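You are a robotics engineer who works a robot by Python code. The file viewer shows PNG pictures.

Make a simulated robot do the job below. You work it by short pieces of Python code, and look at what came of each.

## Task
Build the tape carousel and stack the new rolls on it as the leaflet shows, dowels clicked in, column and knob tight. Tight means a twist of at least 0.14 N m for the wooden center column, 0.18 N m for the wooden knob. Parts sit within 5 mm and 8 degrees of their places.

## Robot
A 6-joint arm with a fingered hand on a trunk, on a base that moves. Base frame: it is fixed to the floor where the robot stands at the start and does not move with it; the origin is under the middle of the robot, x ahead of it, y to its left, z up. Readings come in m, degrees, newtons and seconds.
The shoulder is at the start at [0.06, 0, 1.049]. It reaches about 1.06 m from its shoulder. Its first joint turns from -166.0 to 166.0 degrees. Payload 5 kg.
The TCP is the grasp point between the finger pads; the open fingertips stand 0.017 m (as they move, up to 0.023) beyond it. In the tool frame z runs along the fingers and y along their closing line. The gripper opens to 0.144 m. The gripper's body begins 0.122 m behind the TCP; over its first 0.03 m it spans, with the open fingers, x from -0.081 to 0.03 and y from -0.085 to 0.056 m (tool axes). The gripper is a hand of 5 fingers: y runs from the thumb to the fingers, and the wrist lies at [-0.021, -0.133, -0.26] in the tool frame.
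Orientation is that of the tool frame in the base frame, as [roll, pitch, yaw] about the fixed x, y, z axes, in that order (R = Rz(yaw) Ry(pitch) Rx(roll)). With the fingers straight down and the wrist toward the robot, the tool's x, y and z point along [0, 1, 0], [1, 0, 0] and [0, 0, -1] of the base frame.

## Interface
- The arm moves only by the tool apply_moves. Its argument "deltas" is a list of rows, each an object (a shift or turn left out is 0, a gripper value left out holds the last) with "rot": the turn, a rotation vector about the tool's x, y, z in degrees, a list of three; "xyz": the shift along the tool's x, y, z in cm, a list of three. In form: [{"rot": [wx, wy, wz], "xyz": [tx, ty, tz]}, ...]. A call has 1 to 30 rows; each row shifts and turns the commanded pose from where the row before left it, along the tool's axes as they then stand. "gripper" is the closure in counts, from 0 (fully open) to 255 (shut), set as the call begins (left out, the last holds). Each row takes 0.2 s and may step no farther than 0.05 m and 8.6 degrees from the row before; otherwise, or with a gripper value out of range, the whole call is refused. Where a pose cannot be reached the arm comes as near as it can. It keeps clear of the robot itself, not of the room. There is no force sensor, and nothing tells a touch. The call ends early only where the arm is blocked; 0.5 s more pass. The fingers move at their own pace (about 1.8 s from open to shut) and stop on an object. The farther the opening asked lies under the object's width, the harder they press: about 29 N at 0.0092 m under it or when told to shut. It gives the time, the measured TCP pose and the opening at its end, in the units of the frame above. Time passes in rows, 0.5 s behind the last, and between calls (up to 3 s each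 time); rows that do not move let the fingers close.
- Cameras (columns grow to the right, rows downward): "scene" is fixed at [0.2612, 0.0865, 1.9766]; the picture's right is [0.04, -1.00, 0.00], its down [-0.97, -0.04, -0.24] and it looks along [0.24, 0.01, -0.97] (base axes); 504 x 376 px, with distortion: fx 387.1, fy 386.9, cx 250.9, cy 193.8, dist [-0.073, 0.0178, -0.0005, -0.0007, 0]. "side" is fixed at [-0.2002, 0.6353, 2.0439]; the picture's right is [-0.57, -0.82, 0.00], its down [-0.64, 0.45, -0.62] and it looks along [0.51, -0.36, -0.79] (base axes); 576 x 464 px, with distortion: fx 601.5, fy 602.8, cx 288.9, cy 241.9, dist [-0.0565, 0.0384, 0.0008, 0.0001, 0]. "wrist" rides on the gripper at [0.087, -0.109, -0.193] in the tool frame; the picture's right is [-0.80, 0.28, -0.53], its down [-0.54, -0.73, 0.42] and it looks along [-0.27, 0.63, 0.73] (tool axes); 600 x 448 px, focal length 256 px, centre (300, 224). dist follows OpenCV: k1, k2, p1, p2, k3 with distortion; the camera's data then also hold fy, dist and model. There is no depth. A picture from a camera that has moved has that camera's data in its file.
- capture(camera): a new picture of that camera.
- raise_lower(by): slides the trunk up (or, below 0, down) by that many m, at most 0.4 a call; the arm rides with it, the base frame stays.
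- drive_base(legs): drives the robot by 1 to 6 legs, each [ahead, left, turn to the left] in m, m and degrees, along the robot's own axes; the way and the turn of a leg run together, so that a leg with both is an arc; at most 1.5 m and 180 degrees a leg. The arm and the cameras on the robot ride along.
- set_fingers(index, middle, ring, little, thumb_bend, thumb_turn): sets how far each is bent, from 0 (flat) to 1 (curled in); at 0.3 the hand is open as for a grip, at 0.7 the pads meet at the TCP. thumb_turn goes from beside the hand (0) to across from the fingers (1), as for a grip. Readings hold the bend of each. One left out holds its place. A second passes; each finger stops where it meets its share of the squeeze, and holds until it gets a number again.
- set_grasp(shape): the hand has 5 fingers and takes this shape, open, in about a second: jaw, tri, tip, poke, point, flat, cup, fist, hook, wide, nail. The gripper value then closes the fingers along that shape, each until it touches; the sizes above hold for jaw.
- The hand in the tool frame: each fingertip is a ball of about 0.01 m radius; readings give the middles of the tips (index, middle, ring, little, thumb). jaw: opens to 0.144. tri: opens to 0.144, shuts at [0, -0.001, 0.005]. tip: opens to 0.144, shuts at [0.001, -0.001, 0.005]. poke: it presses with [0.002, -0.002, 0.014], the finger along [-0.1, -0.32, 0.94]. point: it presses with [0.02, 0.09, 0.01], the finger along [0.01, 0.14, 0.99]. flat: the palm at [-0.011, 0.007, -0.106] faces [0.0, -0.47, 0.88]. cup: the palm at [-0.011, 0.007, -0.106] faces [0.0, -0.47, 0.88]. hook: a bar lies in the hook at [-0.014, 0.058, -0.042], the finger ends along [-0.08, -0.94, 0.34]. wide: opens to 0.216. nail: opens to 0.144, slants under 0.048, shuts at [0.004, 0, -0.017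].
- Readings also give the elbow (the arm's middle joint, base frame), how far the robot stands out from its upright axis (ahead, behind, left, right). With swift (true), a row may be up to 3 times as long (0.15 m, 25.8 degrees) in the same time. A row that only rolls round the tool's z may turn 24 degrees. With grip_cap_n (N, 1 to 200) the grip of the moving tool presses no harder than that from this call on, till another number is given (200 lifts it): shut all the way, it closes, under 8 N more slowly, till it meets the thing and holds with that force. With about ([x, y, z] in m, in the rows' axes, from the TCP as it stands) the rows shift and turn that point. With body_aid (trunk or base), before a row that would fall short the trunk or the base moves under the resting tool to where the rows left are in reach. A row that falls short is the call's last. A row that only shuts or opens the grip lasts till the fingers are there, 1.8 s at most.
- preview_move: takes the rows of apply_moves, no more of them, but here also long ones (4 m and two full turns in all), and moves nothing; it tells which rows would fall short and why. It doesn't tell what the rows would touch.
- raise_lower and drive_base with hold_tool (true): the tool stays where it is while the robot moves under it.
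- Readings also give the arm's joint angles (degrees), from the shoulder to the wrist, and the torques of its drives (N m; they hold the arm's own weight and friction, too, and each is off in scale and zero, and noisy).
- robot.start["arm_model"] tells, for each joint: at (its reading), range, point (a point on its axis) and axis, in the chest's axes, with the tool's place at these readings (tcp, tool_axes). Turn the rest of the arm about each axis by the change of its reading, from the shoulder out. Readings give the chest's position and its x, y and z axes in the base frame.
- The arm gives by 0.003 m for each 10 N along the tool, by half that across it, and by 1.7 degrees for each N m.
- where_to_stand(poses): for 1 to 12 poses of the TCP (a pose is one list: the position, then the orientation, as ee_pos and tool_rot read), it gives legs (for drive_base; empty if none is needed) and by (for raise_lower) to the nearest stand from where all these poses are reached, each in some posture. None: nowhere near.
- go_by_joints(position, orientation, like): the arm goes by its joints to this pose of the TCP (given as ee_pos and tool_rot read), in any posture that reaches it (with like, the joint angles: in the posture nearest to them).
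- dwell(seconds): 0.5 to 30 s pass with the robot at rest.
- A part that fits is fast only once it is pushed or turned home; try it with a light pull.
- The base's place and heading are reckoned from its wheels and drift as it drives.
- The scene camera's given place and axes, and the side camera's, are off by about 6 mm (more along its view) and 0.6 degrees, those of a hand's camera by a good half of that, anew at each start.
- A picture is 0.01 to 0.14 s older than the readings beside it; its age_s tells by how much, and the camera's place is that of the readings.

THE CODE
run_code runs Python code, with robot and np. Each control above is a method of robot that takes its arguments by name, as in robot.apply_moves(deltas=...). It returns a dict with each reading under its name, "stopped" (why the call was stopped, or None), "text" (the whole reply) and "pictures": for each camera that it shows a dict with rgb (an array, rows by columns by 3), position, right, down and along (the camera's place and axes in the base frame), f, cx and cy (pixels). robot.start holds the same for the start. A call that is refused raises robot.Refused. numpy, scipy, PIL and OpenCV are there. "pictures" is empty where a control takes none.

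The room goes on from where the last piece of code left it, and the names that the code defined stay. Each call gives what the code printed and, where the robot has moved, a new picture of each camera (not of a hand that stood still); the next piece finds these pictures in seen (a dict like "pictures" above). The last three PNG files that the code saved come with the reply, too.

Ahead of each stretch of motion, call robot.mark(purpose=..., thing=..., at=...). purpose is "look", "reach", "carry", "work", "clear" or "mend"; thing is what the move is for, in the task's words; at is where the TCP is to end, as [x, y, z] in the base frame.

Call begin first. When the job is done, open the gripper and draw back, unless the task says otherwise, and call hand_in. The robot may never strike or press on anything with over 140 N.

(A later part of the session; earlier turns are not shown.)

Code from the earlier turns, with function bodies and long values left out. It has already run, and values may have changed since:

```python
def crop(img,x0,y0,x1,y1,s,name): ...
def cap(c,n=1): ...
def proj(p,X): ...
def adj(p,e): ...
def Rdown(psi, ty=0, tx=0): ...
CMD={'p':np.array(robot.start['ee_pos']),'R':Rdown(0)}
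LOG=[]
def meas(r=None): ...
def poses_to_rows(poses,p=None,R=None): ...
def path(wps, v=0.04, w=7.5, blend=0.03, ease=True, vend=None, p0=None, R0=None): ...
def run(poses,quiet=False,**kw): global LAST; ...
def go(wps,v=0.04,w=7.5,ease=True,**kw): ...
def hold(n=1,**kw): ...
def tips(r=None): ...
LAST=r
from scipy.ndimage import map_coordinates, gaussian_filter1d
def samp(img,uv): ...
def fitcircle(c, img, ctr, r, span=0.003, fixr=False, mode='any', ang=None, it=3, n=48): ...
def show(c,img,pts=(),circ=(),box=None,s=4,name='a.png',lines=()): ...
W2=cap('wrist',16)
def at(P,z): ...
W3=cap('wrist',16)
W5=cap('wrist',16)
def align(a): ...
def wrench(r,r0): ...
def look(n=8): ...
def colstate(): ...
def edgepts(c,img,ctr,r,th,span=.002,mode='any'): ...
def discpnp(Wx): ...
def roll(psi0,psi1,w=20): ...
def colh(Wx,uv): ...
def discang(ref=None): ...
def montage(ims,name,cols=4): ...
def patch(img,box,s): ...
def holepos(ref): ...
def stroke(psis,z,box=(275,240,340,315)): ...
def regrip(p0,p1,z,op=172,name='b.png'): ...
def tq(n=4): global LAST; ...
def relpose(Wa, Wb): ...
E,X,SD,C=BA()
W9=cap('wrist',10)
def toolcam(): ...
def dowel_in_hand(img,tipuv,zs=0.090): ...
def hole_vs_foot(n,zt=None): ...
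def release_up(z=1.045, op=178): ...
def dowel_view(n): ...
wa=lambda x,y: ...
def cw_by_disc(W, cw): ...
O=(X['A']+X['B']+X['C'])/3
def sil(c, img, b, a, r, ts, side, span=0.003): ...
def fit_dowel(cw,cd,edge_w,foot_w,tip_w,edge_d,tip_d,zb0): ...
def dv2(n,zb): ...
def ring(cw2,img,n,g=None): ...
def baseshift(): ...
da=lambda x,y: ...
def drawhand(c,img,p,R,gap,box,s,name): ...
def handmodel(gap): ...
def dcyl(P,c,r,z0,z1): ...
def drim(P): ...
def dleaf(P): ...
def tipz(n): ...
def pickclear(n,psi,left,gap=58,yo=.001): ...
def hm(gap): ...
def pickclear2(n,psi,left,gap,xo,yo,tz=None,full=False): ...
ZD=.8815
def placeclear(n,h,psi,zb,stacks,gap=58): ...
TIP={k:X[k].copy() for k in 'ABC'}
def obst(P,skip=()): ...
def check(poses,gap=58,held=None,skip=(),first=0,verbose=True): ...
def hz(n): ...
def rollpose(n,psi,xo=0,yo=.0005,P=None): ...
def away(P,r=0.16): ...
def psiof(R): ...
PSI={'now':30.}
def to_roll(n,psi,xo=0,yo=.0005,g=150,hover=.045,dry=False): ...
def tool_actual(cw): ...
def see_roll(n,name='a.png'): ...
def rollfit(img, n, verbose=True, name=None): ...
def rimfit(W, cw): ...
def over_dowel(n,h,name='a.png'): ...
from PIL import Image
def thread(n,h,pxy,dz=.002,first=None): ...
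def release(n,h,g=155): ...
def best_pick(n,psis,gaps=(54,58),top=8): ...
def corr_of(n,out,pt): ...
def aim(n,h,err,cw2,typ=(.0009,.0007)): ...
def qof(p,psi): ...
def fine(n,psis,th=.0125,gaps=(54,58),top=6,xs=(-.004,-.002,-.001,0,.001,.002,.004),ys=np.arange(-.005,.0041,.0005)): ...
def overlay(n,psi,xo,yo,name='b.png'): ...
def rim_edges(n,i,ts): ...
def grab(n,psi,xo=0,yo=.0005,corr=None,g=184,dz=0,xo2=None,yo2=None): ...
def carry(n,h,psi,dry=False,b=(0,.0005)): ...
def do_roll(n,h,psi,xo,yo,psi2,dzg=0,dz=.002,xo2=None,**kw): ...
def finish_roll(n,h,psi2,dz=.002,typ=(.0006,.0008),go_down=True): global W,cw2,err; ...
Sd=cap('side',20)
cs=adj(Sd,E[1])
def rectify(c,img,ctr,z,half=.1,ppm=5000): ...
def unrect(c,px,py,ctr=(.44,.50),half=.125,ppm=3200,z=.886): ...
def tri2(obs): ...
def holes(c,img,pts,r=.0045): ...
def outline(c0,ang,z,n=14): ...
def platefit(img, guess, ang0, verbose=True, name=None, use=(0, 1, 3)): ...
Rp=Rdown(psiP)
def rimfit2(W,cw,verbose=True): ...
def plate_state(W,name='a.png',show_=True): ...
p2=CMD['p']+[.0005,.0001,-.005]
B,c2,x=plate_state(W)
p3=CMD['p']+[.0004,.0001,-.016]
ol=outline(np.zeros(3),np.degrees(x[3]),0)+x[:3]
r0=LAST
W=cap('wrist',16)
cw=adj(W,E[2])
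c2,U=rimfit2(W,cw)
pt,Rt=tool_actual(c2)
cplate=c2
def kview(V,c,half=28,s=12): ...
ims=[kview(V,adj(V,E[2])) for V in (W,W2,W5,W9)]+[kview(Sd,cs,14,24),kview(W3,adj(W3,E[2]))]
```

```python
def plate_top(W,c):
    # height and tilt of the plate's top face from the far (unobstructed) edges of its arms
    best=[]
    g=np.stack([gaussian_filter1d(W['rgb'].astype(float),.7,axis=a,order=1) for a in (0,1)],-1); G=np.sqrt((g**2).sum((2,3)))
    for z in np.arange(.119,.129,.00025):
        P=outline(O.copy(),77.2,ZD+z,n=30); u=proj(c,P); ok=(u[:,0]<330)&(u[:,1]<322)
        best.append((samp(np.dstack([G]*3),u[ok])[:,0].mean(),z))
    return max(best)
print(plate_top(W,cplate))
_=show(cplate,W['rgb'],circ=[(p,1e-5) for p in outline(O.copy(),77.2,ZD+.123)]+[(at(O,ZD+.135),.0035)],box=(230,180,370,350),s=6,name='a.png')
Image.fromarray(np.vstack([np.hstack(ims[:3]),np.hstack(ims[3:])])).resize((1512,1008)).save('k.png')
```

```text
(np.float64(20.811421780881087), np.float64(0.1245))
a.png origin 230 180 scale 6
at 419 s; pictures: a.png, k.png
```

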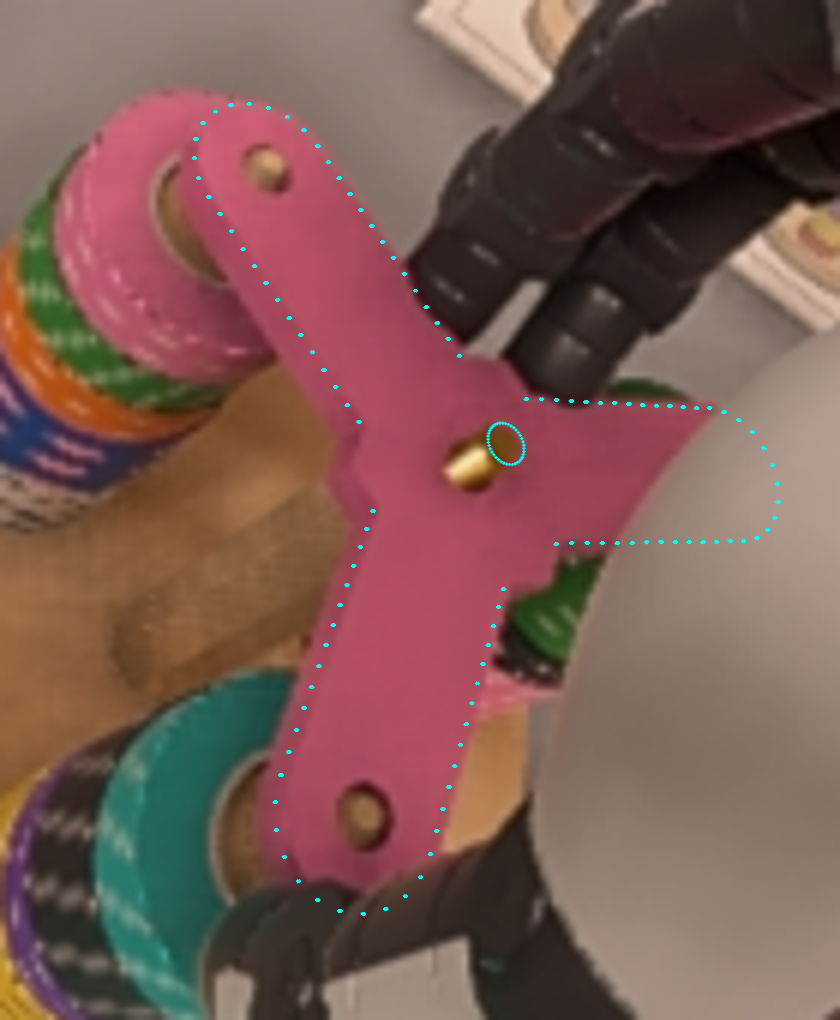

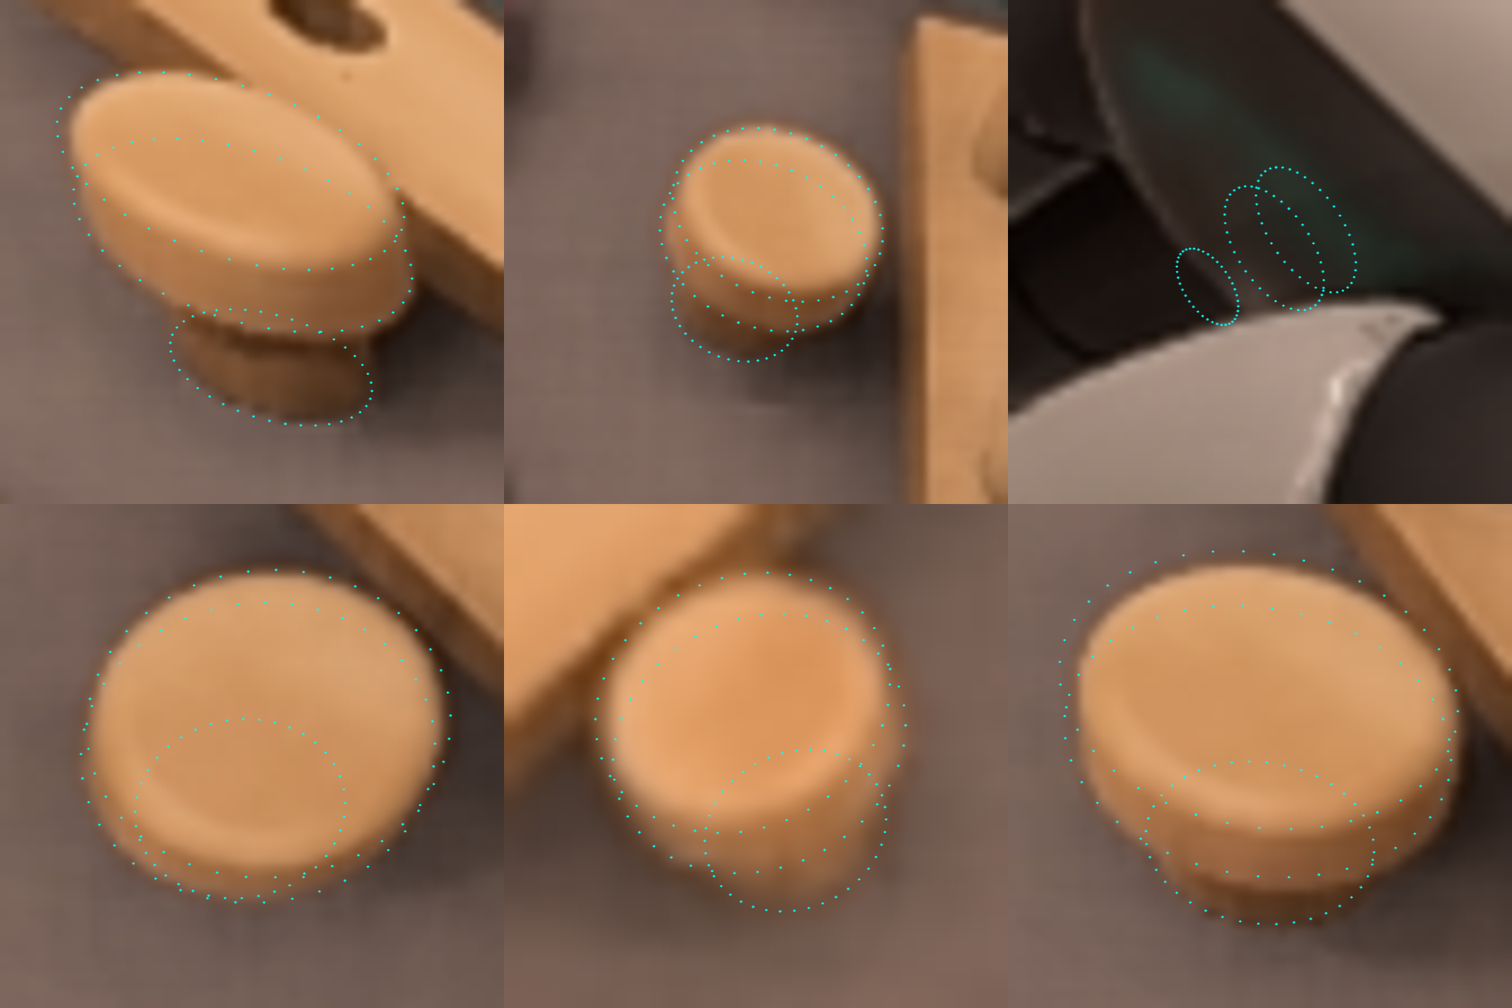

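```python
for l in LOG[:60]:
    if l['time_s']<110: print(l['time_s'],np.round(l['cp'],4),np.round((np.array(l['ee_pos'])-l['cp'])*1000,1),round(l['tool_rot'][2]-90),l['finger_gap'],l['joint torques'][-1],np.round(np.array(l['fingertips'])[[0,1,4]]*1000).astype(int).tolist())
```

```text
3.6 [0.4986 0.0167 1.0849] [0.7 1.2 0.7] 12 0.0584 -0.11 [[13, 39, 5], [-12, 40, 5], [-1, -41, 4]]
7.1 [0.6   0.368 1.04 ] [-0.1  0.3  2.2] 75 0.0583 0.0 [[11, 39, 6], [-12, 40, 5], [-1, -41, 4]]
9.5 [0.5958 0.3767 0.95  ] [-0.1  0.1  1.5] 38 0.0463 0.0 [[13, 33, 4], [-12, 33, 5], [0, -35, 4]]
11.4 [0.5958 0.3767 0.95  ] [-0.2  0.3  1.6] 38 0.0158 -0.13 [[12, 17, 6], [-13, 15, 4], [0, -18, 4]]
15.1 [0.4807 0.1529 0.997 ] [-0.7 -0.9  1.2] -240 0.0138 -0.05 [[12, 17, 6], [-14, 15, 4], [0, -18, 2]]
16.8 [0.482  0.1509 0.9757] [ 1.  -0.4  1.2] -240 0.0138 -0.17 [[12, 17, 6], [-14, 15, 4], [0, -18, 2]]
17.8 [0.482  0.1509 0.9697] [0.2 1.7 2.5] -240 0.0139 -0.01 [[12, 17, 5], [-14, 15, 4], [0, -17, 4]]
20.7 [0.4792 0.1519 0.9682] [-2.3 -1.7  4.1] 30 0.0138 -0.26 [[14, 16, 5], [-14, 15, 4], [-1, -17, 3]]
23.7 [0.4802 0.1547 0.9672] [ 0.2 -1.   5.2] -60 0.0132 -0.02 [[11, 15, 6], [-14, 14, 4], [-1, -17, 3]]
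26.5 [0.483  0.1537 0.9665] [-0.8  2.1  4.4] -150 0.0132 -0.01 [[11, 15, 6], [-14, 15, 5], [-1, -17, 3]]
28.2 [0.4831 0.1521 0.9665] [-0.1  0.4  3.8] -195 0.0137 -0.11 [[12, 15, 5], [-12, 15, 5], [-1, -18, 4]]
30.2 [0.4811 0.1528 0.966 ] [0.6 0.9 0.2] -195 0.0481 -0.02 [[12, 33, 6], [-12, 34, 5], [0, -36, 4]]
35.1 [0.4811 0.1528 0.966 ] [0.2 1.  0.7] -240 0.0481 -0.03 [[12, 33, 6], [-12, 34, 5], [0, -36, 4]]
37.0 [0.4811 0.1528 0.966 ] [0.5 0.3 0.5] -240 0.0156 -0.1 [[13, 16, 5], [-12, 16, 5], [0, -20, 4]]
37.9 [0.4811 0.1528 0.963 ] [-0.5  0.7  2.5] -240 0.0137 -0.17 [[13, 14, 5], [-14, 14, 4], [0, -18, 4]]
41.3 [0.4811 0.1528 0.963 ] [-1.5  0.7  1.2] -40 0.0126 0.0 [[13, 14, 5], [-13, 14, 5], [0, -18, 4]]
44.2 [0.4811 0.1528 0.962 ] [-0.3 -0.2  2.1] -195 0.0126 -0.13 [[12, 15, 5], [-13, 14, 5], [0, -18, 4]]
45.2 [0.4811 0.1528 0.966 ] [-0.6  1.1 -0.1] -195 0.0321 -0.1 [[12, 26, 6], [-13, 26, 5], [0, -29, 4]]
50.2 [0.4811 0.1528 0.966 ] [-0.6  1.3 -0.3] -240 0.0475 -0.11 [[12, 34, 6], [-12, 32, 5], [0, -36, 4]]
51.9 [0.4811 0.1528 0.966 ] [-1.1  1.5 -0.1] -240 0.015 -0.05 [[14, 17, 6], [-11, 15, 6], [1, -22, 4]]
57.5 [0.4811 0.1528 0.9625] [-0.3  1.1  2.4] -195 0.01 0.08 [[14, 14, 6], [-12, 14, 5], [0, -19, 4]]
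58.5 [0.4811 0.1528 0.966 ] [-0.3 -0.   0.8] -195 0.0364 -0.09 [[13, 27, 5], [-13, 27, 5], [0, -29, 2]]
63.4 [0.4811 0.1528 0.966 ] [-0.4  1.2  1.1] -240 0.0503 -0.01 [[13, 32, 5], [-12, 34, 5], [0, -36, 4]]
65.7 [0.4811 0.1528 0.966 ] [-0.9  0.8  0.7] -240 0.0109 -0.19 [[14, 13, 6], [-12, 14, 5], [0, -20, 4]]
67.3 [0.4811 0.1528 0.963 ] [0.  0.6 2.8] 57 0.0108 -0.13 [[15, 12, 6], [-13, 14, 5], [1, -20, 4]]
69.3 [0.4811 0.1528 0.963 ] [0.  0.5 2.7] -6 0.0108 0.0 [[15, 12, 6], [-13, 14, 5], [1, -20, 4]]
70.5 [0.4811 0.1528 0.963 ] [0.5 0.9 2.7] -69 0.0102 0.03 [[13, 13, 6], [-14, 13, 5], [1, -20, 4]]
71.7 [0.4811 0.1528 0.963 ] [0.4 0.4 2.5] -132 0.0102 -0.11 [[13, 13, 6], [-14, 13, 5], [1, -20, 4]]
72.8 [0.4811 0.1528 0.963 ] [-0.1  0.8  2.4] -195 0.0101 -0.12 [[13, 13, 6], [-13, 14, 5], [1, -20, 4]]
73.8 [0.4811 0.1528 0.966 ] [0.1 0.7 1.3] -195 0.0322 -0.05 [[12, 26, 6], [-13, 27, 5], [0, -30, 4]]
78.8 [0.4811 0.1528 0.966 ] [0.1 1.1 0.1] -240 0.048 -0.05 [[12, 33, 5], [-13, 35, 6], [0, -35, 4]]
80.9 [0.4811 0.1528 0.966 ] [-0.3  0.3 -0.5] -240 0.0158 -0.1 [[12, 15, 5], [-12, 14, 4], [0, -19, 3]]
82.2 [0.4811 0.1528 0.963 ] [-0.6 -0.1  2.1] 75 0.0135 0.03 [[12, 15, 5], [-12, 14, 4], [0, -19, 4]]
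83.4 [0.4811 0.1528 0.963 ] [ 0.  -0.9  3.5] 30 0.0135 0.01 [[12, 15, 5], [-12, 14, 4], [0, -19, 3]]
84.8 [0.4811 0.1528 0.963 ] [-1.1 -1.   1.4] -15 0.0135 -0.07 [[12, 15, 5], [-12, 14, 4], [0, -19, 3]]
85.9 [0.4811 0.1528 0.963 ] [-0.7  0.7  1.1] -60 0.0136 0.12 [[12, 14, 4], [-12, 16, 5], [-3, -19, 3]]
87.0 [0.4811 0.1528 0.963 ] [-1.8  2.6  1.4] -105 0.0123 0.28 [[13, 14, 5], [-13, 13, 5], [-8, -17, 2]]
90.2 [0.4811 0.1528 0.963 ] [0.5 1.  0.4] -105 0.0475 -0.12 [[13, 33, 5], [-14, 34, 5], [0, -36, 4]]
96.2 [0.576  0.4484 1.045 ] [ 0.7  0.5 -0.4] 30 0.0428 -0.01 [[13, 30, 6], [-14, 32, 5], [0, -33, 4]]
97.8 [0.5763 0.4492 0.968 ] [0.1 0.6 0.9] 30 0.0428 0.02 [[13, 30, 6], [-14, 32, 5], [0, -33, 4]]
99.9 [0.5763 0.4492 0.968 ] [0.1 0.7 1. ] 30 0.0126 -0.1 [[12, 15, 5], [-12, 18, 5], [0, -15, 4]]
101.2 [0.5763 0.4492 1.003 ] [-0.1  2.7  0.1] 30 0.0121 -0.05 [[13, 15, 6], [-12, 18, 5], [0, -14, 4]]
103.5 [0.4928 0.2105 0.997 ] [-1.3  0.4  0.9] 30 0.0122 -0.07 [[13, 14, 5], [-12, 18, 5], [0, -14, 4]]
104.7 [0.4899 0.2102 0.9874] [-0.7  1.2  1.5] 30 0.0119 -0.05 [[13, 14, 5], [-12, 18, 5], [0, -14, 4]]
106.1 [0.4899 0.2102 0.9754] [-1.7  0.3  1.6] 30 0.012 -0.12 [[13, 14, 5], [-12, 18, 5], [0, -14, 4]]
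107.5 [0.4899 0.2102 0.9684] [-0.3  0.2  5.7] 30 0.0124 -0.22 [[13, 14, 5], [-12, 18, 5], [0, -14, 4]]
108.6 [0.4899 0.2102 0.9614] [-1.1  0.9  8. ] 30 0.0126 -0.32 [[13, 14, 5], [-12, 18, 4], [0, -14, 4]]
109.4 [0.4899 0.2102 0.9584] [-0.8  1.  10.6] 30 0.0129 -0.45 [[13, 14, 5], [-12, 18, 4], [1, -14, 2]]
at 419 s; pictures: none, as the robot has not moved
```

```python
for psi in (140,130,120,90,45,0,-45,-90,-120,-150,-170,-185,-195,-205): print(psi,qof(at(O,1.039),psi))
print(qof(at(X['knob'],.896),104),qof(at(X['knob'],.896),120))
poses=[(at(CMD['p'],1.045),CMD['R']),(at(O,1.039),Rdown(70)),(at(O,1.039),Rdown(130))]+[(at(O,1.039),Rdown(a)) for a in range(110,-211,-20)]
r=robot.preview_move(deltas=poses_to_rows(poses)); print(r['text'])
```

```text
140 (array([  -9.,   16.,    0.,   91.,  -14.,  120., -172.]), np.float64(0.822))
130 (array([  -7.,   14.,    0.,   93.,   -8.,  116., -165.]), np.float64(0.0))
120 (array([  -5.,   11.,    0.,   97.,   -2.,  109., -155.]), np.float64(0.0))
90 (array([  -2.,    1.,    0.,  109.,   14.,   86., -126.]), np.float64(0.0))
45 (array([ -7., -15.,   0., 125.,  18.,  52., -69.]), np.float64(0.0))
0 (array([-25., -20.,   0., 129., -35.,  45.,  27.]), np.float64(0.0))
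-45 (array([-37.,  -8.,   0., 118., -63.,  82.,  73.]), np.float64(0.0))
-90 (array([-36.,   8.,   0., 100., -68., 116.,  91.]), np.float64(0.0))
-120 (array([-31.,  17.,   0.,  89., -68., 135., 100.]), np.float64(0.0))
-150 (array([-24.,  22.,   0.,  82., -64., 148., 114.]), np.float64(0.0))
-170 (array([-20.,  23.,   0.,  81., -54., 148., 130.]), np.float64(0.0))
-185 (array([-16.,  22.,   0.,  82., -43., 143., 146.]), np.float64(0.0))
-195 (array([-14.,  21.,   0.,  83., -35., 138., 157.]), np.float64(0.0))
-205 (array([-12.,  20.,   0.,  85., -27., 132., 168.]), np.float64(0.0))
(array([ -40.,   40.,    0.,   75.,   24.,   64., -103.]), np.float64(0.0)) (array([ -39.,   47.,    0.,   63.,   17.,   81., -118.]), np.float64(0.0))
every row is in reach
fingertips at the last pose, as now bent (base frame): [[0.429, 0.171, 1.034], [0.441, 0.192, 1.035], [0.508, 0.179, 1.121], [0.517, 0.193, 1.129], [0.532, 0.125, 1.036]]
at 419 s; pictures: scene, wrist, side
```

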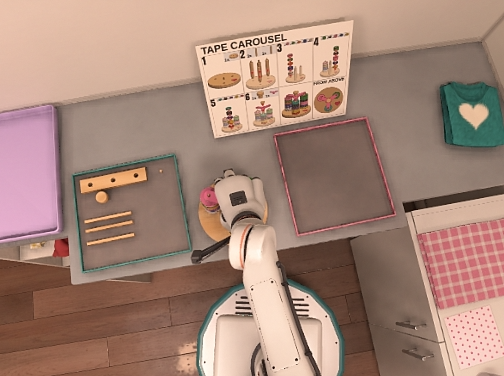

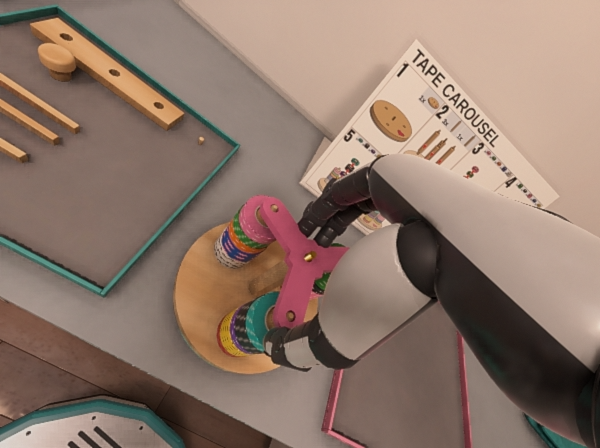

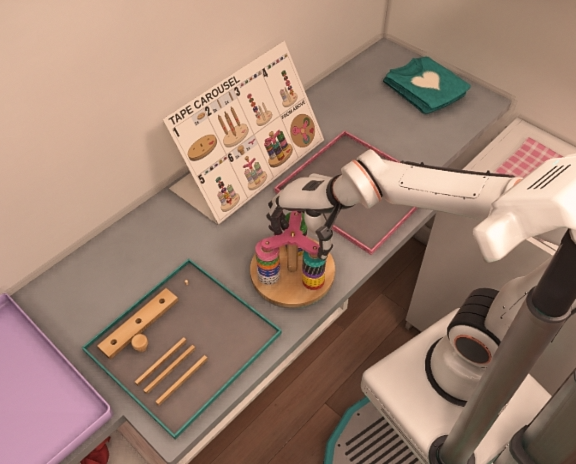

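```python
p0=CMD['p'].copy()
robot.mark(purpose='clear',thing='pink top plate',at=at(p0,1.045).tolist())
run([(p0,Rp),(p0+[0,0,.0005],Rp)]+path([(at(p0,1.045),Rp,.02)]),gripper=70)
W=cap('wrist',10); c2,_=rimfit2(W,adj(W,E[2])); print(plate_top(W,c2))
_=show(c2,W['rgb'],circ=[(p,1e-5) for p in outline(O.copy(),77.2,ZD+.1235)]+[(at(O,ZD+.135),.0035)],box=(200,190,350,360),s=6,name='b.png')
pk=at(X['knob'],.8955); Rk=Rdown(104)
ps=path([(np.array([.478,.33,1.05]),Rdown(55)),(pk+[0,0,.06],Rk,.04),(pk+[0,0,.04],Rk,.015)],w=8)
assert check(ps,gap=100)>5
robot.mark(purpose='reach',thing='wooden knob',at=pk.tolist()); run(ps,gripper=172); PSI['now']=104
W=cap('wrist',16); cw=adj(W,E[2]); print(np.array(LAST['fingertips'])[[0,1,4]]*1000)
_=show(cw,W['rgb'],circ=[(at(X['knob'],.896),.017),(at(X['knob'],.8855),.017),(at(X['knob'],.8635),.011)],box=(225,250,325,340),s=10,name='a.png')
```

```text
t 421.6 pos [0.4579 0.1491 1.0456] err mm [0.6 2.7 0.6] deg [-0.1  -0.03  0.01] gap 0.1012 stop None
rim [ 0.34 -0.58  0.  ] 100.54 0.08 arc 168
(np.float64(25.94548010932603), np.float64(0.125))
b.png origin 200 190 scale 6
clear [('A', (23.1, 1)), ('C', (26.8, 0)), ('col', (31.2, 0)), ('B', (40.2, 0))] rows 15
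t 425.7 pos [0.5056 0.5406 0.9373] err mm [1.5 0.6 1.8] deg [ 0.12 -0.07 -0.2 ] gap 0.0451 stop None
[[ 13.4  33.3   6. ]
 [-12.8  32.9   5.8]
 [ -0.2 -34.7   3.8]]
a.png origin 225 250 scale 10
at 426 s; pictures: scene, wrist, side, b.png, a.png
```

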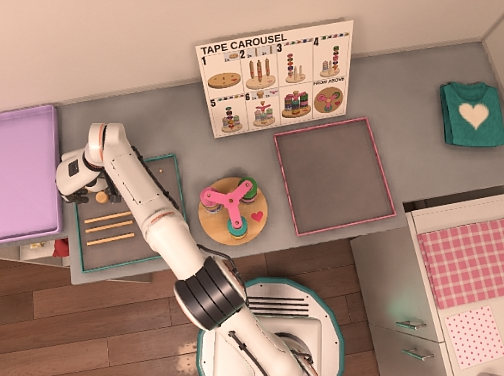

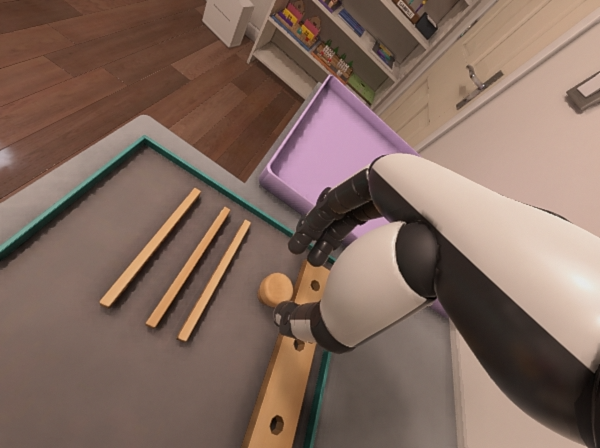

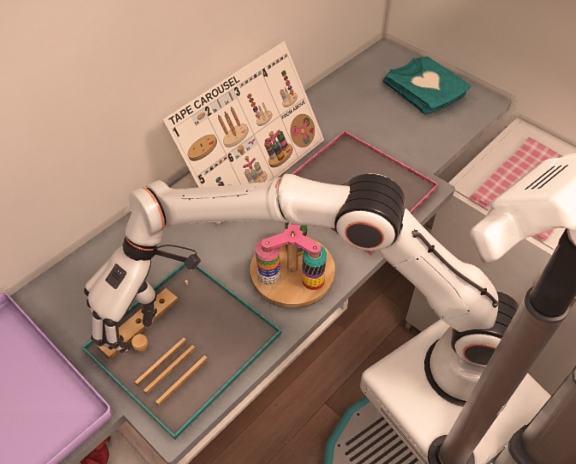

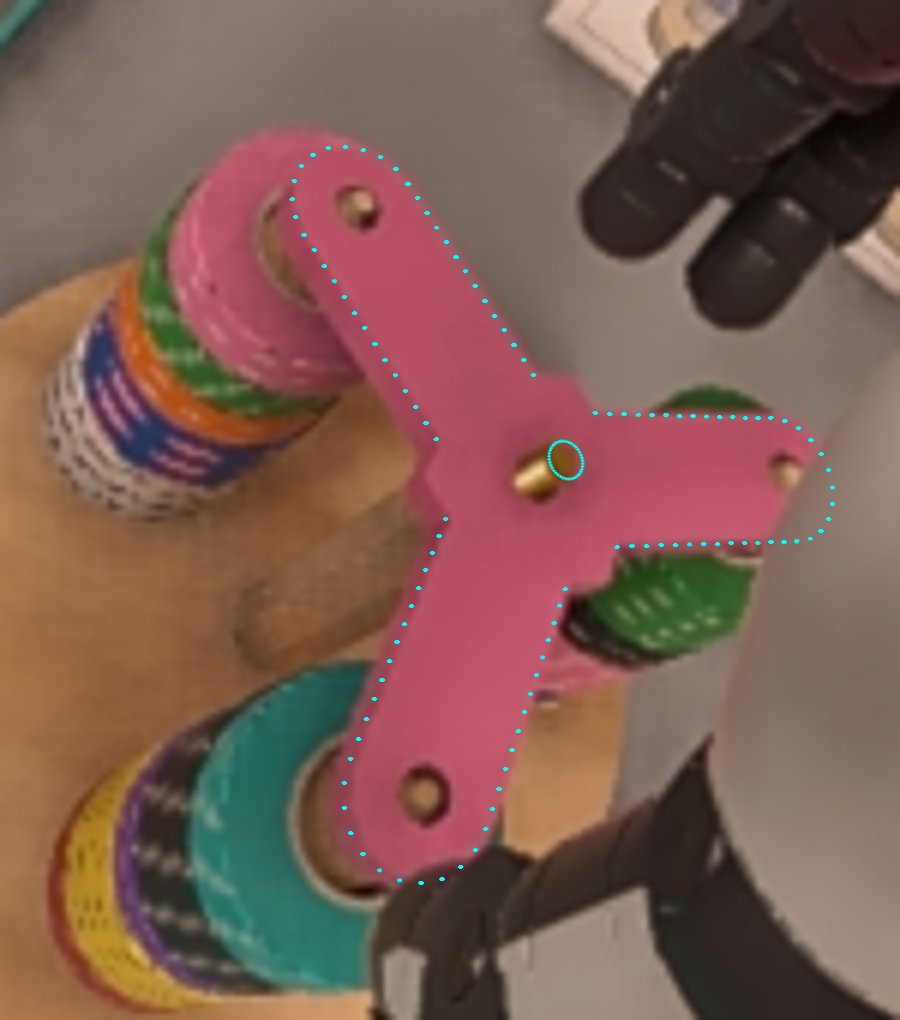

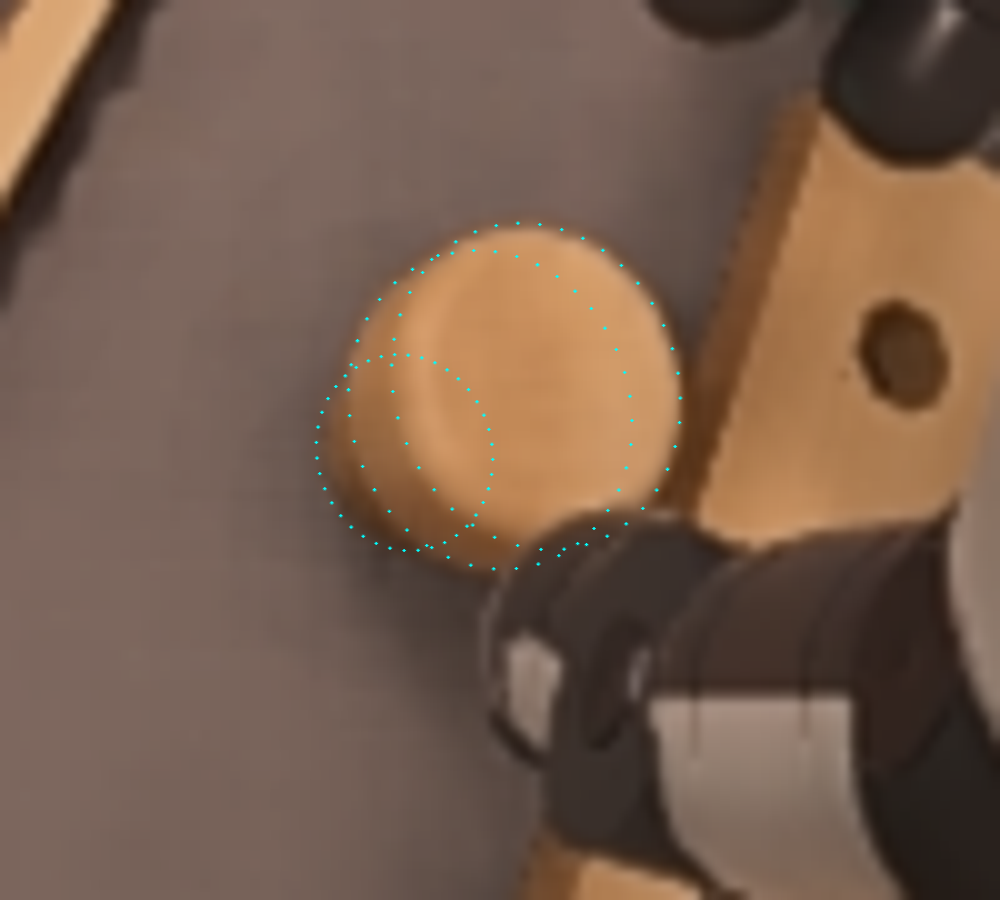

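```python
pt,Rt=tool_actual(cw); e=meas()[0]-CMD['p']; print('hand-cmd',(pt-CMD['p'])*1000)
c=at(-(pt-CMD['p'])+.5*e+[.0002,0,0],0)
pk=at(X['knob'],.8945)-Rk@[0,.001,0]+c
go([(pk+[0,0,.012],Rk,.015),(pk,Rk,.007)]); print(np.array(LAST['fingertips'])[[0,1,4]]*1000)
W=cap('wrist',10); tc=toolcam()
def kshow(W,b,name='a.png',a=np.array([0,0,1.])):
    b=np.array(b); return show(tc,W['rgb'],circ=[(b-a*.0325,.017),(b-a*.022,.017),(b,.011)],box=(245,240,345,335),s=10,name=name)
_=kshow(W,[0,.001,.8955-.8635],'a.png')
hold(1,gripper=214); print(np.array(LAST['fingertips'])[[0,1,4]]*1000)
W=cap('wrist',12); _=kshow(W,[0,.001,.8955-.8635],'b.png'); Wk0=W
```

```text
hand-cmd [1.057  0.5901 0.8881]
t 427.4 pos [0.5049 0.5401 0.8962] err mm [0.7 1.3 1.7] deg [-0.02  0.1  -0.2 ] gap 0.0451 stop None
[[ 13.4  33.3   6. ]
 [-12.8  32.9   5.8]
 [ -0.2 -34.7   3.8]]
a.png origin 245 240 scale 10
t 428.5 pos [0.5049 0.5402 0.8962] err mm [0.7 1.4 1.7] deg [ 0.   0.  -0.2] gap 0.0309 stop None
[[ 11.5  26.5   5.3]
 [-12.6  23.4   3.6]
 [  0.6 -21.    3.6]]
b.png origin 245 240 scale 10
at 428 s; pictures: scene, wrist, side, a.png, b.png
```

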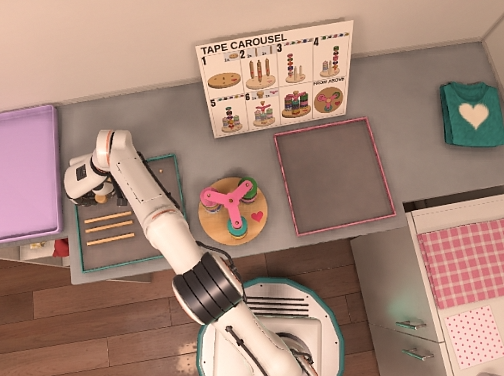

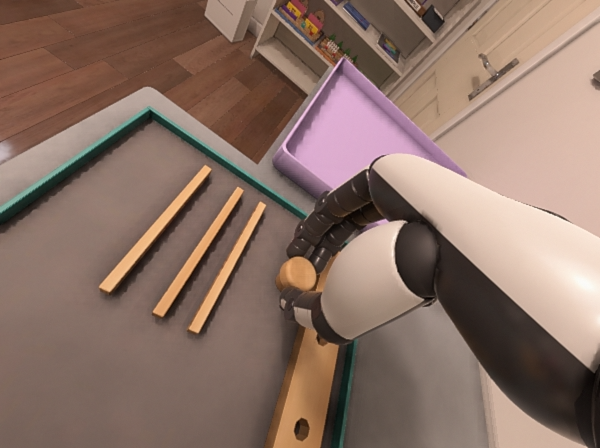

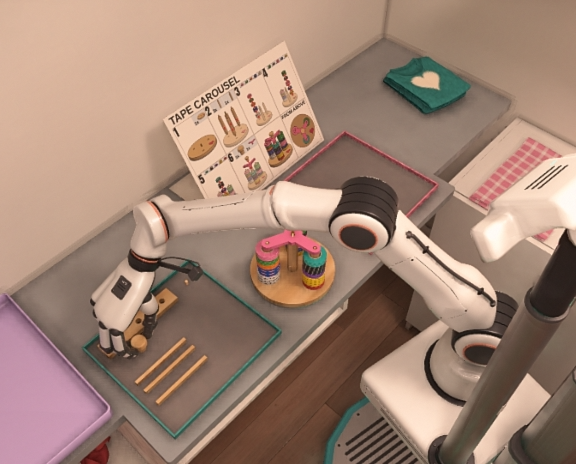

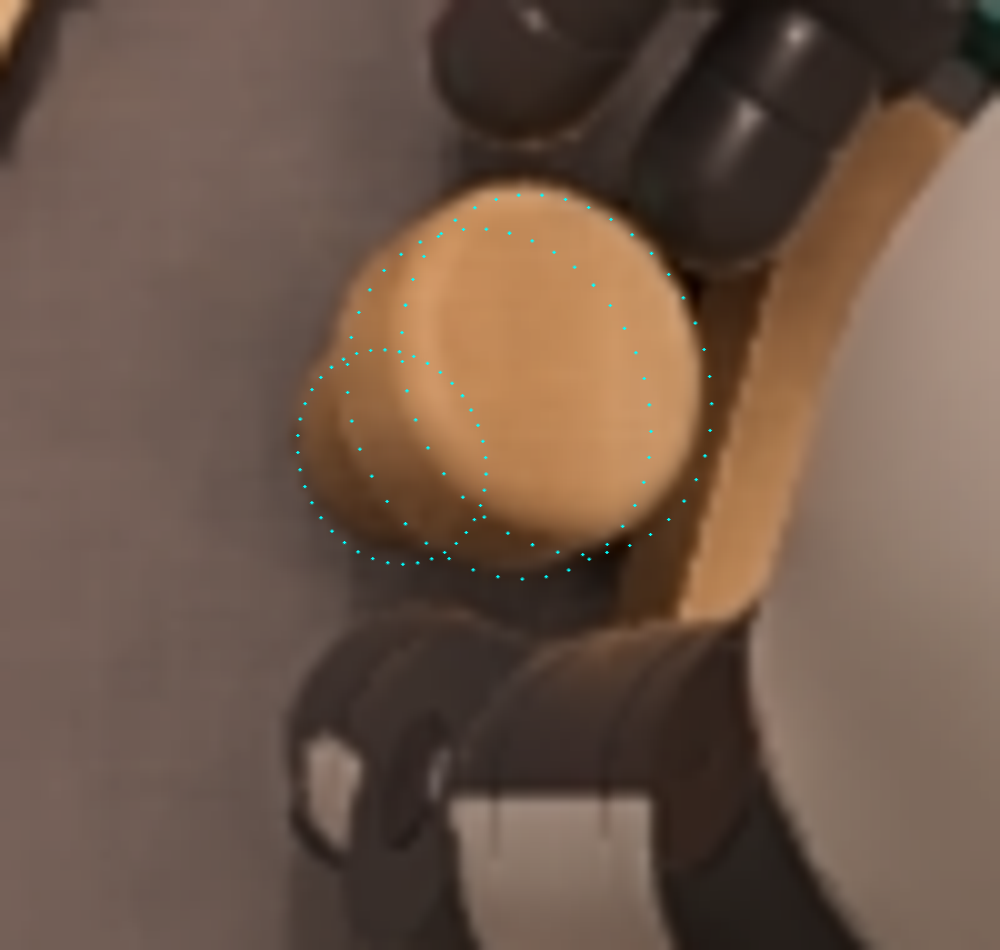

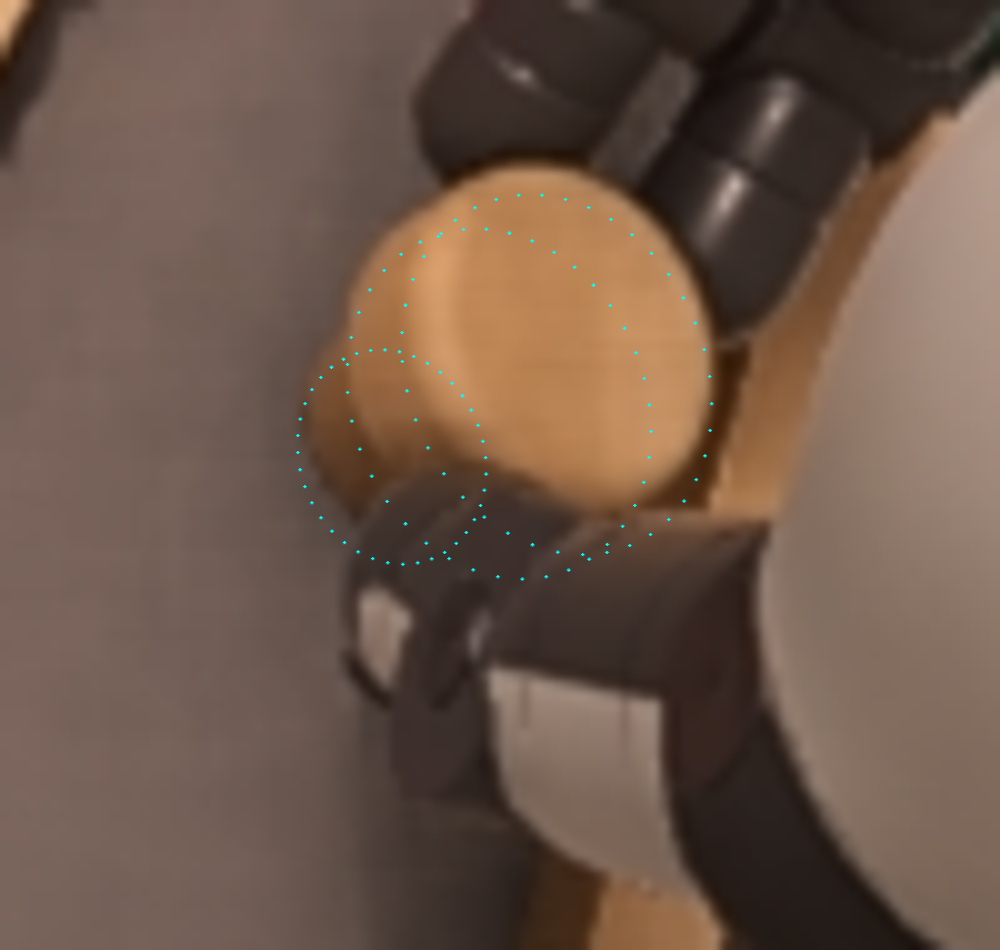

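```python
KB=np.array([.0005,.0032,.0325]); psiK=128; RK=Rdown(psiK); p0=CMD['p'].copy()
pe=at(O-[.0003,.0005,0],ZD+.135+.006)-RK@KB; print(pe)
wp=[(at(p0,.912),Rk,.008),(at(p0,.94),Rk,.025),(np.array([.49,.33,1.075]),Rdown(116)),(pe+[0,0,.017],RK,.035),(pe,RK,.008)]
ps=path(wp)
best=9
for p,Rr in ps[5:]:
    th=np.linspace(0,6.28,12); Pw=p+(KB+.011*np.c_[np.cos(th),np.sin(th),0*th])@Rr.T; best=min(best,min(v.min() for v in obst(Pw).values()),dcyl(Pw,O,.075,ZD,ZD+.125).min())
print(best); assert best>.005 and check(ps,gap=32,first=3)>5
robot.mark(purpose='carry',thing='wooden knob',at=(pe-[0,0,.012]).tolist()); run(ps); PSI['now']=psiK
W=cap('wrist',16); cw=adj(W,E[2]); _=kshow(W,KB,'a.png'); crop(W['rgb'],100,170,380,448,4,'b.png'); tips()
```

```text
[0.4833 0.1503 1.055 ]
0.008786467350558902
clear [('col', (30.1, 18)), ('B', (38.4, 18)), ('table', (40.1, 3)), ('A', (41.9, 18))] rows 19
t 432.8 pos [0.4847 0.1509 1.0578] err mm [1.4 0.6 2.8] deg [-0.14  0.02  0.  ] gap 0.0286 stop None
a.png origin 245 240 scale 10
tips
[[  12.9   24.3    4.8]
 [ -13.8   23.1    5.8]
 [ -35.1   -5.8  -92.5]
 [ -52.5   -7.7 -100.2]
 [   0.6  -21.4    3.7]]
bend
[0.63, 0.63, 1.0, 1.0, 0.63, 1.0]
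q
[-6.4, 13.1, 0.0, 91.6, -8.8, 118.0, -163.7]
tq
[-0.46, -20.94, 0.15, -14.02, 1.8, 1.65, -0.03]
chest
[0.002, 0.0006, 1.0485]
at 433 s; pictures: scene, wrist, side, a.png, b.png
```

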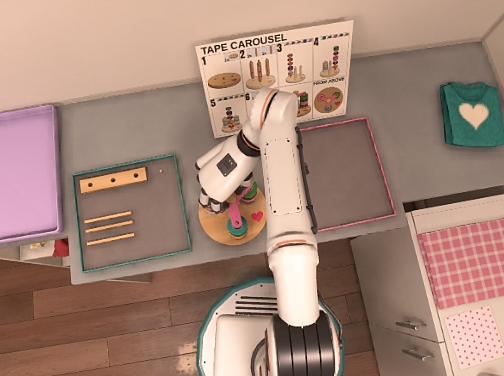

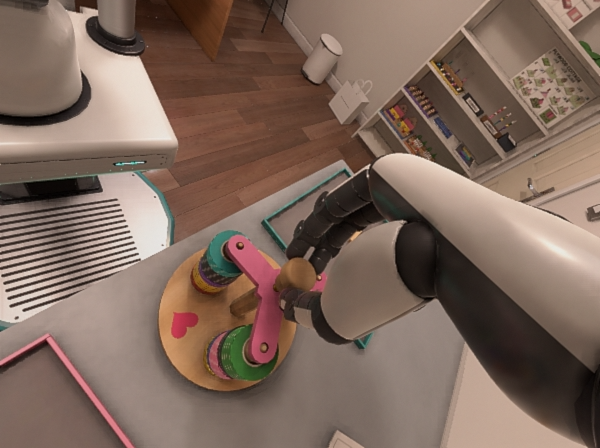

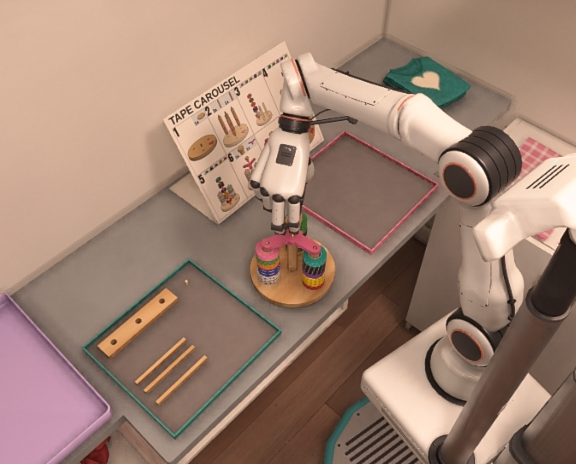

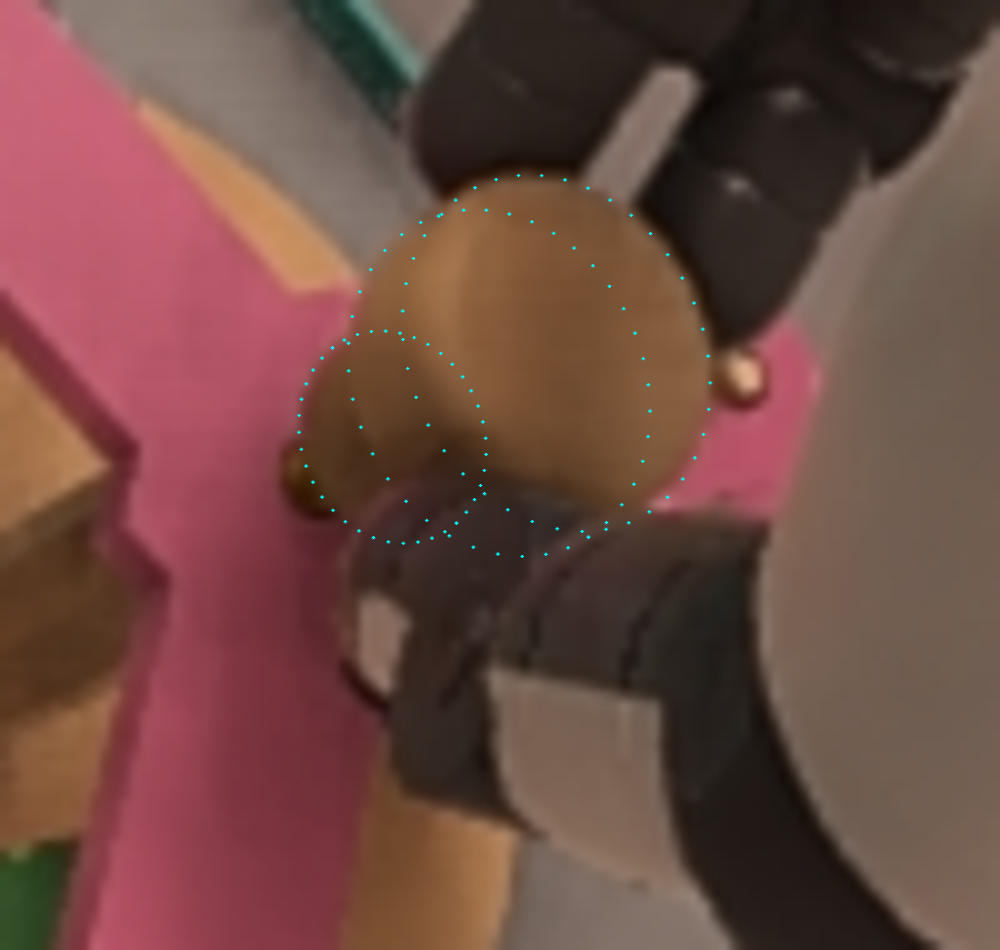

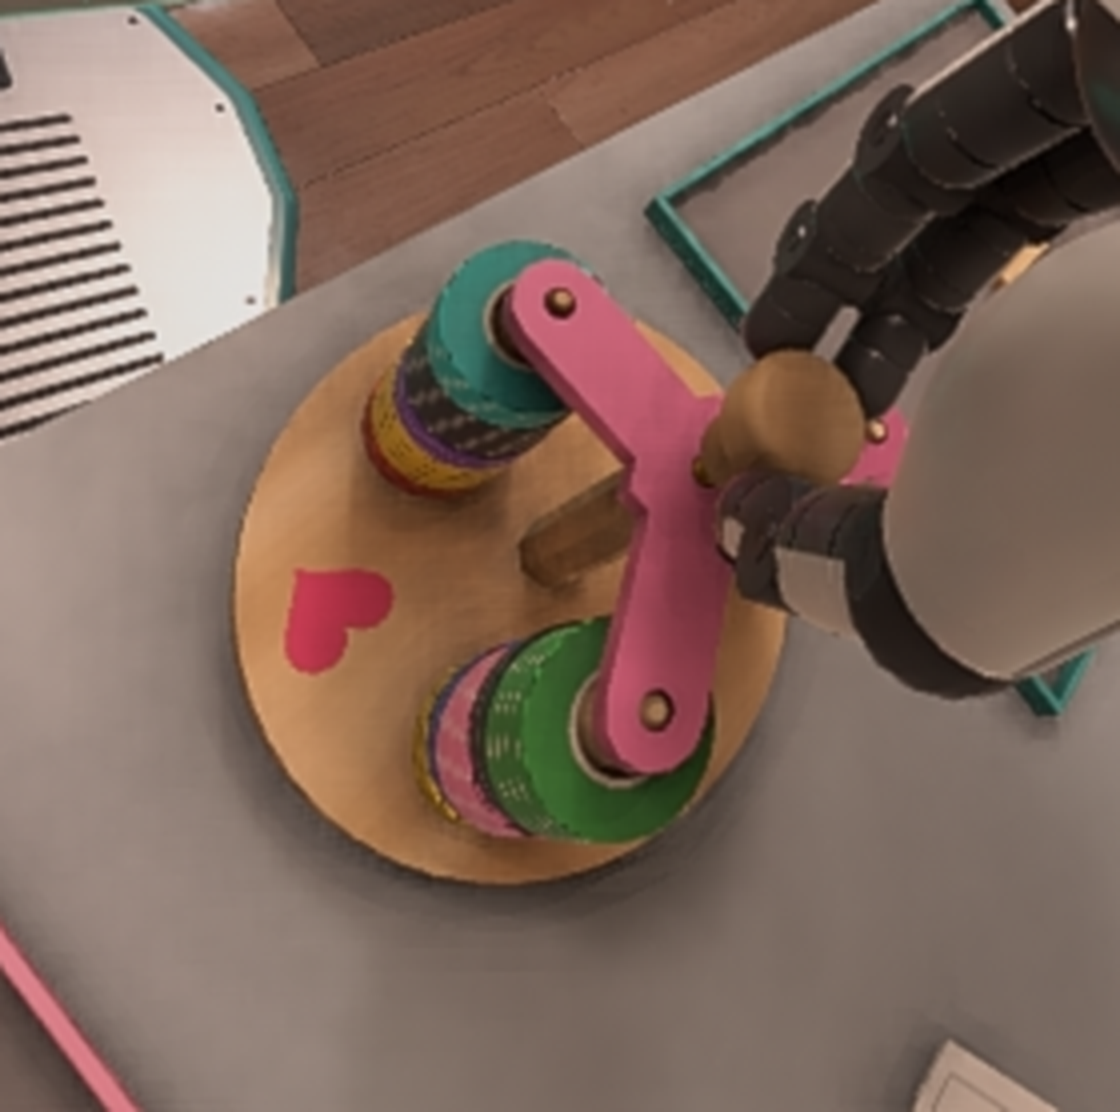

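```python
def knobfit(img,b0,verbose=True):
    # foot of the neck (visible arc) and the head's far top edge, in the tool frame
    top,rt,rs,ok=fitcircle(tc,img,np.array(b0)-[0,0,.0325],.0168,span=.002,fixr=True,ang=np.r_[np.arange(50,200,4.)])
    ft,rf,rs2,ok2=fitcircle(tc,img,np.array(b0),.0106,span=.002,fixr=True,ang=np.r_[np.arange(-20,35,3.),np.arange(-100,-70,3.)])
    if verbose: print('top',np.round(top*1000,2),round(rs,2),'foot',np.round(ft*1000,2),round(rs2,2))
    return top,ft
top,ft=knobfit(W['rgb'],KB)
c2,U=rimfit2(W,cw); pt,Rt=tool_actual(c2); print('hand-cmd',(pt-CMD['p'])*1000,'foot-stud',(pt+Rt@ft-at(O,ZD+.135))*1000,'top-stud',(pt+Rt@top-at(O,ZD+.135))*1000)
_=show(c2,W['rgb'],circ=[(p,1e-5) for p in outline(O.copy(),77.2,ZD+.124)]+[(at(O,ZD+.124),.0045),(pt+Rt@ft,.0106),(pt+Rt@top,.0168)]+[(at(TIP[k],ZD+.124),.0045) for k in 'ABC'],box=(215,225,335,370),s=8,name='a.png')
```

```text
top [0.25 3.8  0.  ] 0.14 foot [ 0.73  3.19 32.5 ] 0.15
rim [0.57 1.13 0.  ] 100.37 0.09 arc 154
hand-cmd [ 0.3288 -0.5824  1.0065] foot-stud [-0.1745 -1.2423  7.0082] top-stud [-0.1405 -0.4579 39.508 ]
a.png origin 215 225 scale 8
at 433 s; pictures: a.png
```

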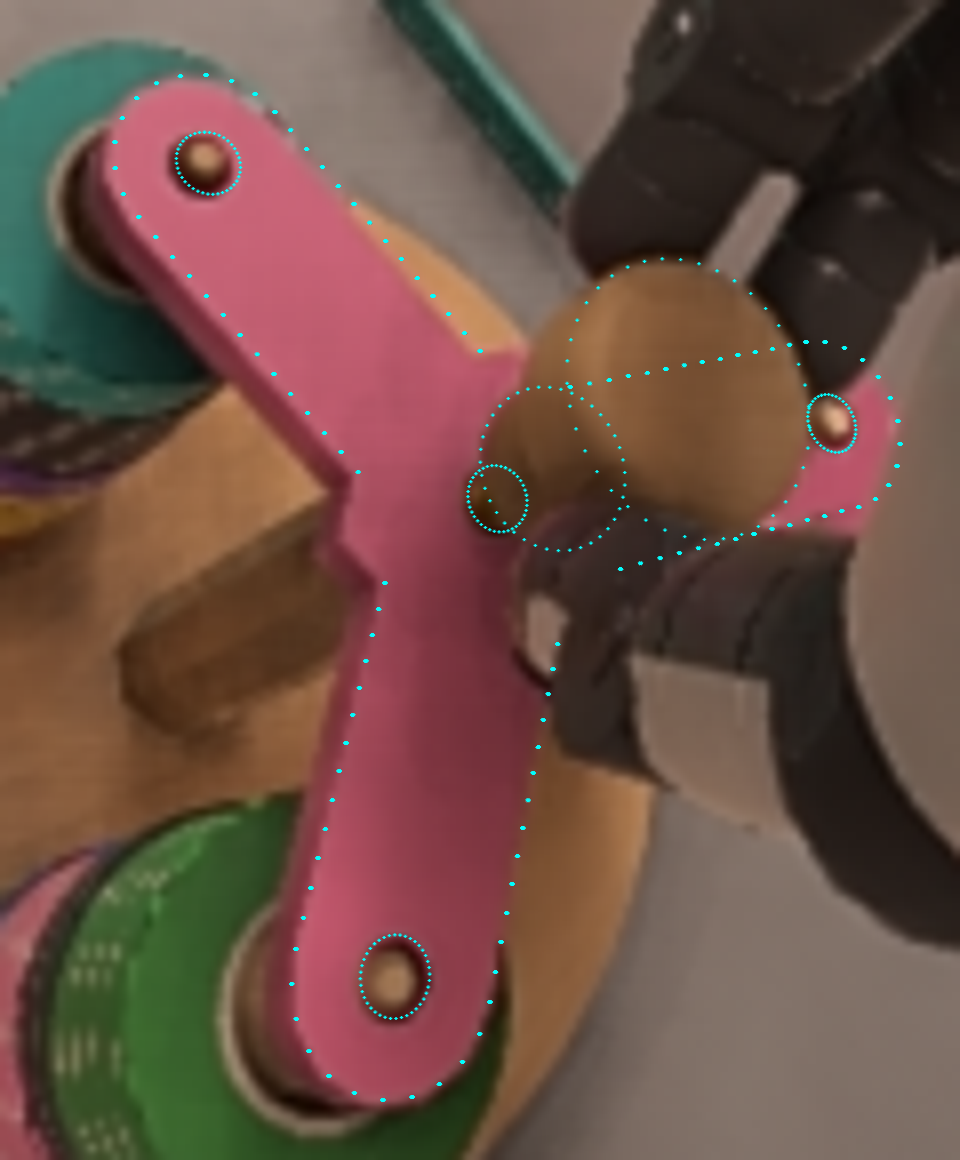

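```python
r0=LAST; p1=CMD['p']+[.0001,.0007,-.0055]; p2=p1+[0,0,-.006]
go([(p1,RK,.003),(p2,RK,.002)]); wrench(LAST,r0); print(np.array(LAST['fingertips'])[[0,1,4]]*1000)
def kstate(name='a.png',b0=None):
    global W
    W=cap('wrist',12); cw=adj(W,E[2]); top,ft=knobfit(W['rgb'],KB if b0 is None else b0)
    c2,U=rimfit2(W,cw); pt,Rt=tool_actual(c2); print('hand-cmd',np.round((pt-CMD['p'])*1000,2),'foot-stud',np.round((pt+Rt@ft-at(O,ZD+.135))*1000,2),'top-stud',np.round((pt+Rt@top-at(O,ZD+.135))*1000,2))
    _=show(c2,W['rgb'],circ=[(p,1e-5) for p in outline(O.copy(),77.2,ZD+.1235)]+[(at(O,ZD+.1235),.0106),(pt+Rt@ft,.0106),(pt+Rt@top,.0168)],box=(245,240,335,320),s=11,name=name)
kstate()
```

```text
t 434.7 pos [0.4836 0.1511 1.0445] err mm [0.2 0.1 1. ] deg [-0.2  0.1  0. ] gap 0.0281 stop None
dtau [ 0.22 -0.15 -0.22 -0.1  -0.04 -0.06] hand exerts [ 0.18 -0.58  0.48  0.04  0.01  0.07]
[[ 12.9  24.3   4.8]
 [-12.2  23.3   5.1]
 [ -0.5 -21.9   3.4]]
top [0.26 3.51 0.  ] 0.15 foot [ 0.62  2.77 32.5 ] 0.09
rim [0.02 0.36 0.  ] 100.54 0.08 arc 154
hand-cmd [0.25 0.08 0.33] foot-stud [ 0.15 -0.16 -5.17] top-stud [ 0.04  0.67 27.33]
a.png origin 245 240 scale 11
at 435 s; pictures: scene, wrist, side, a.png
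```

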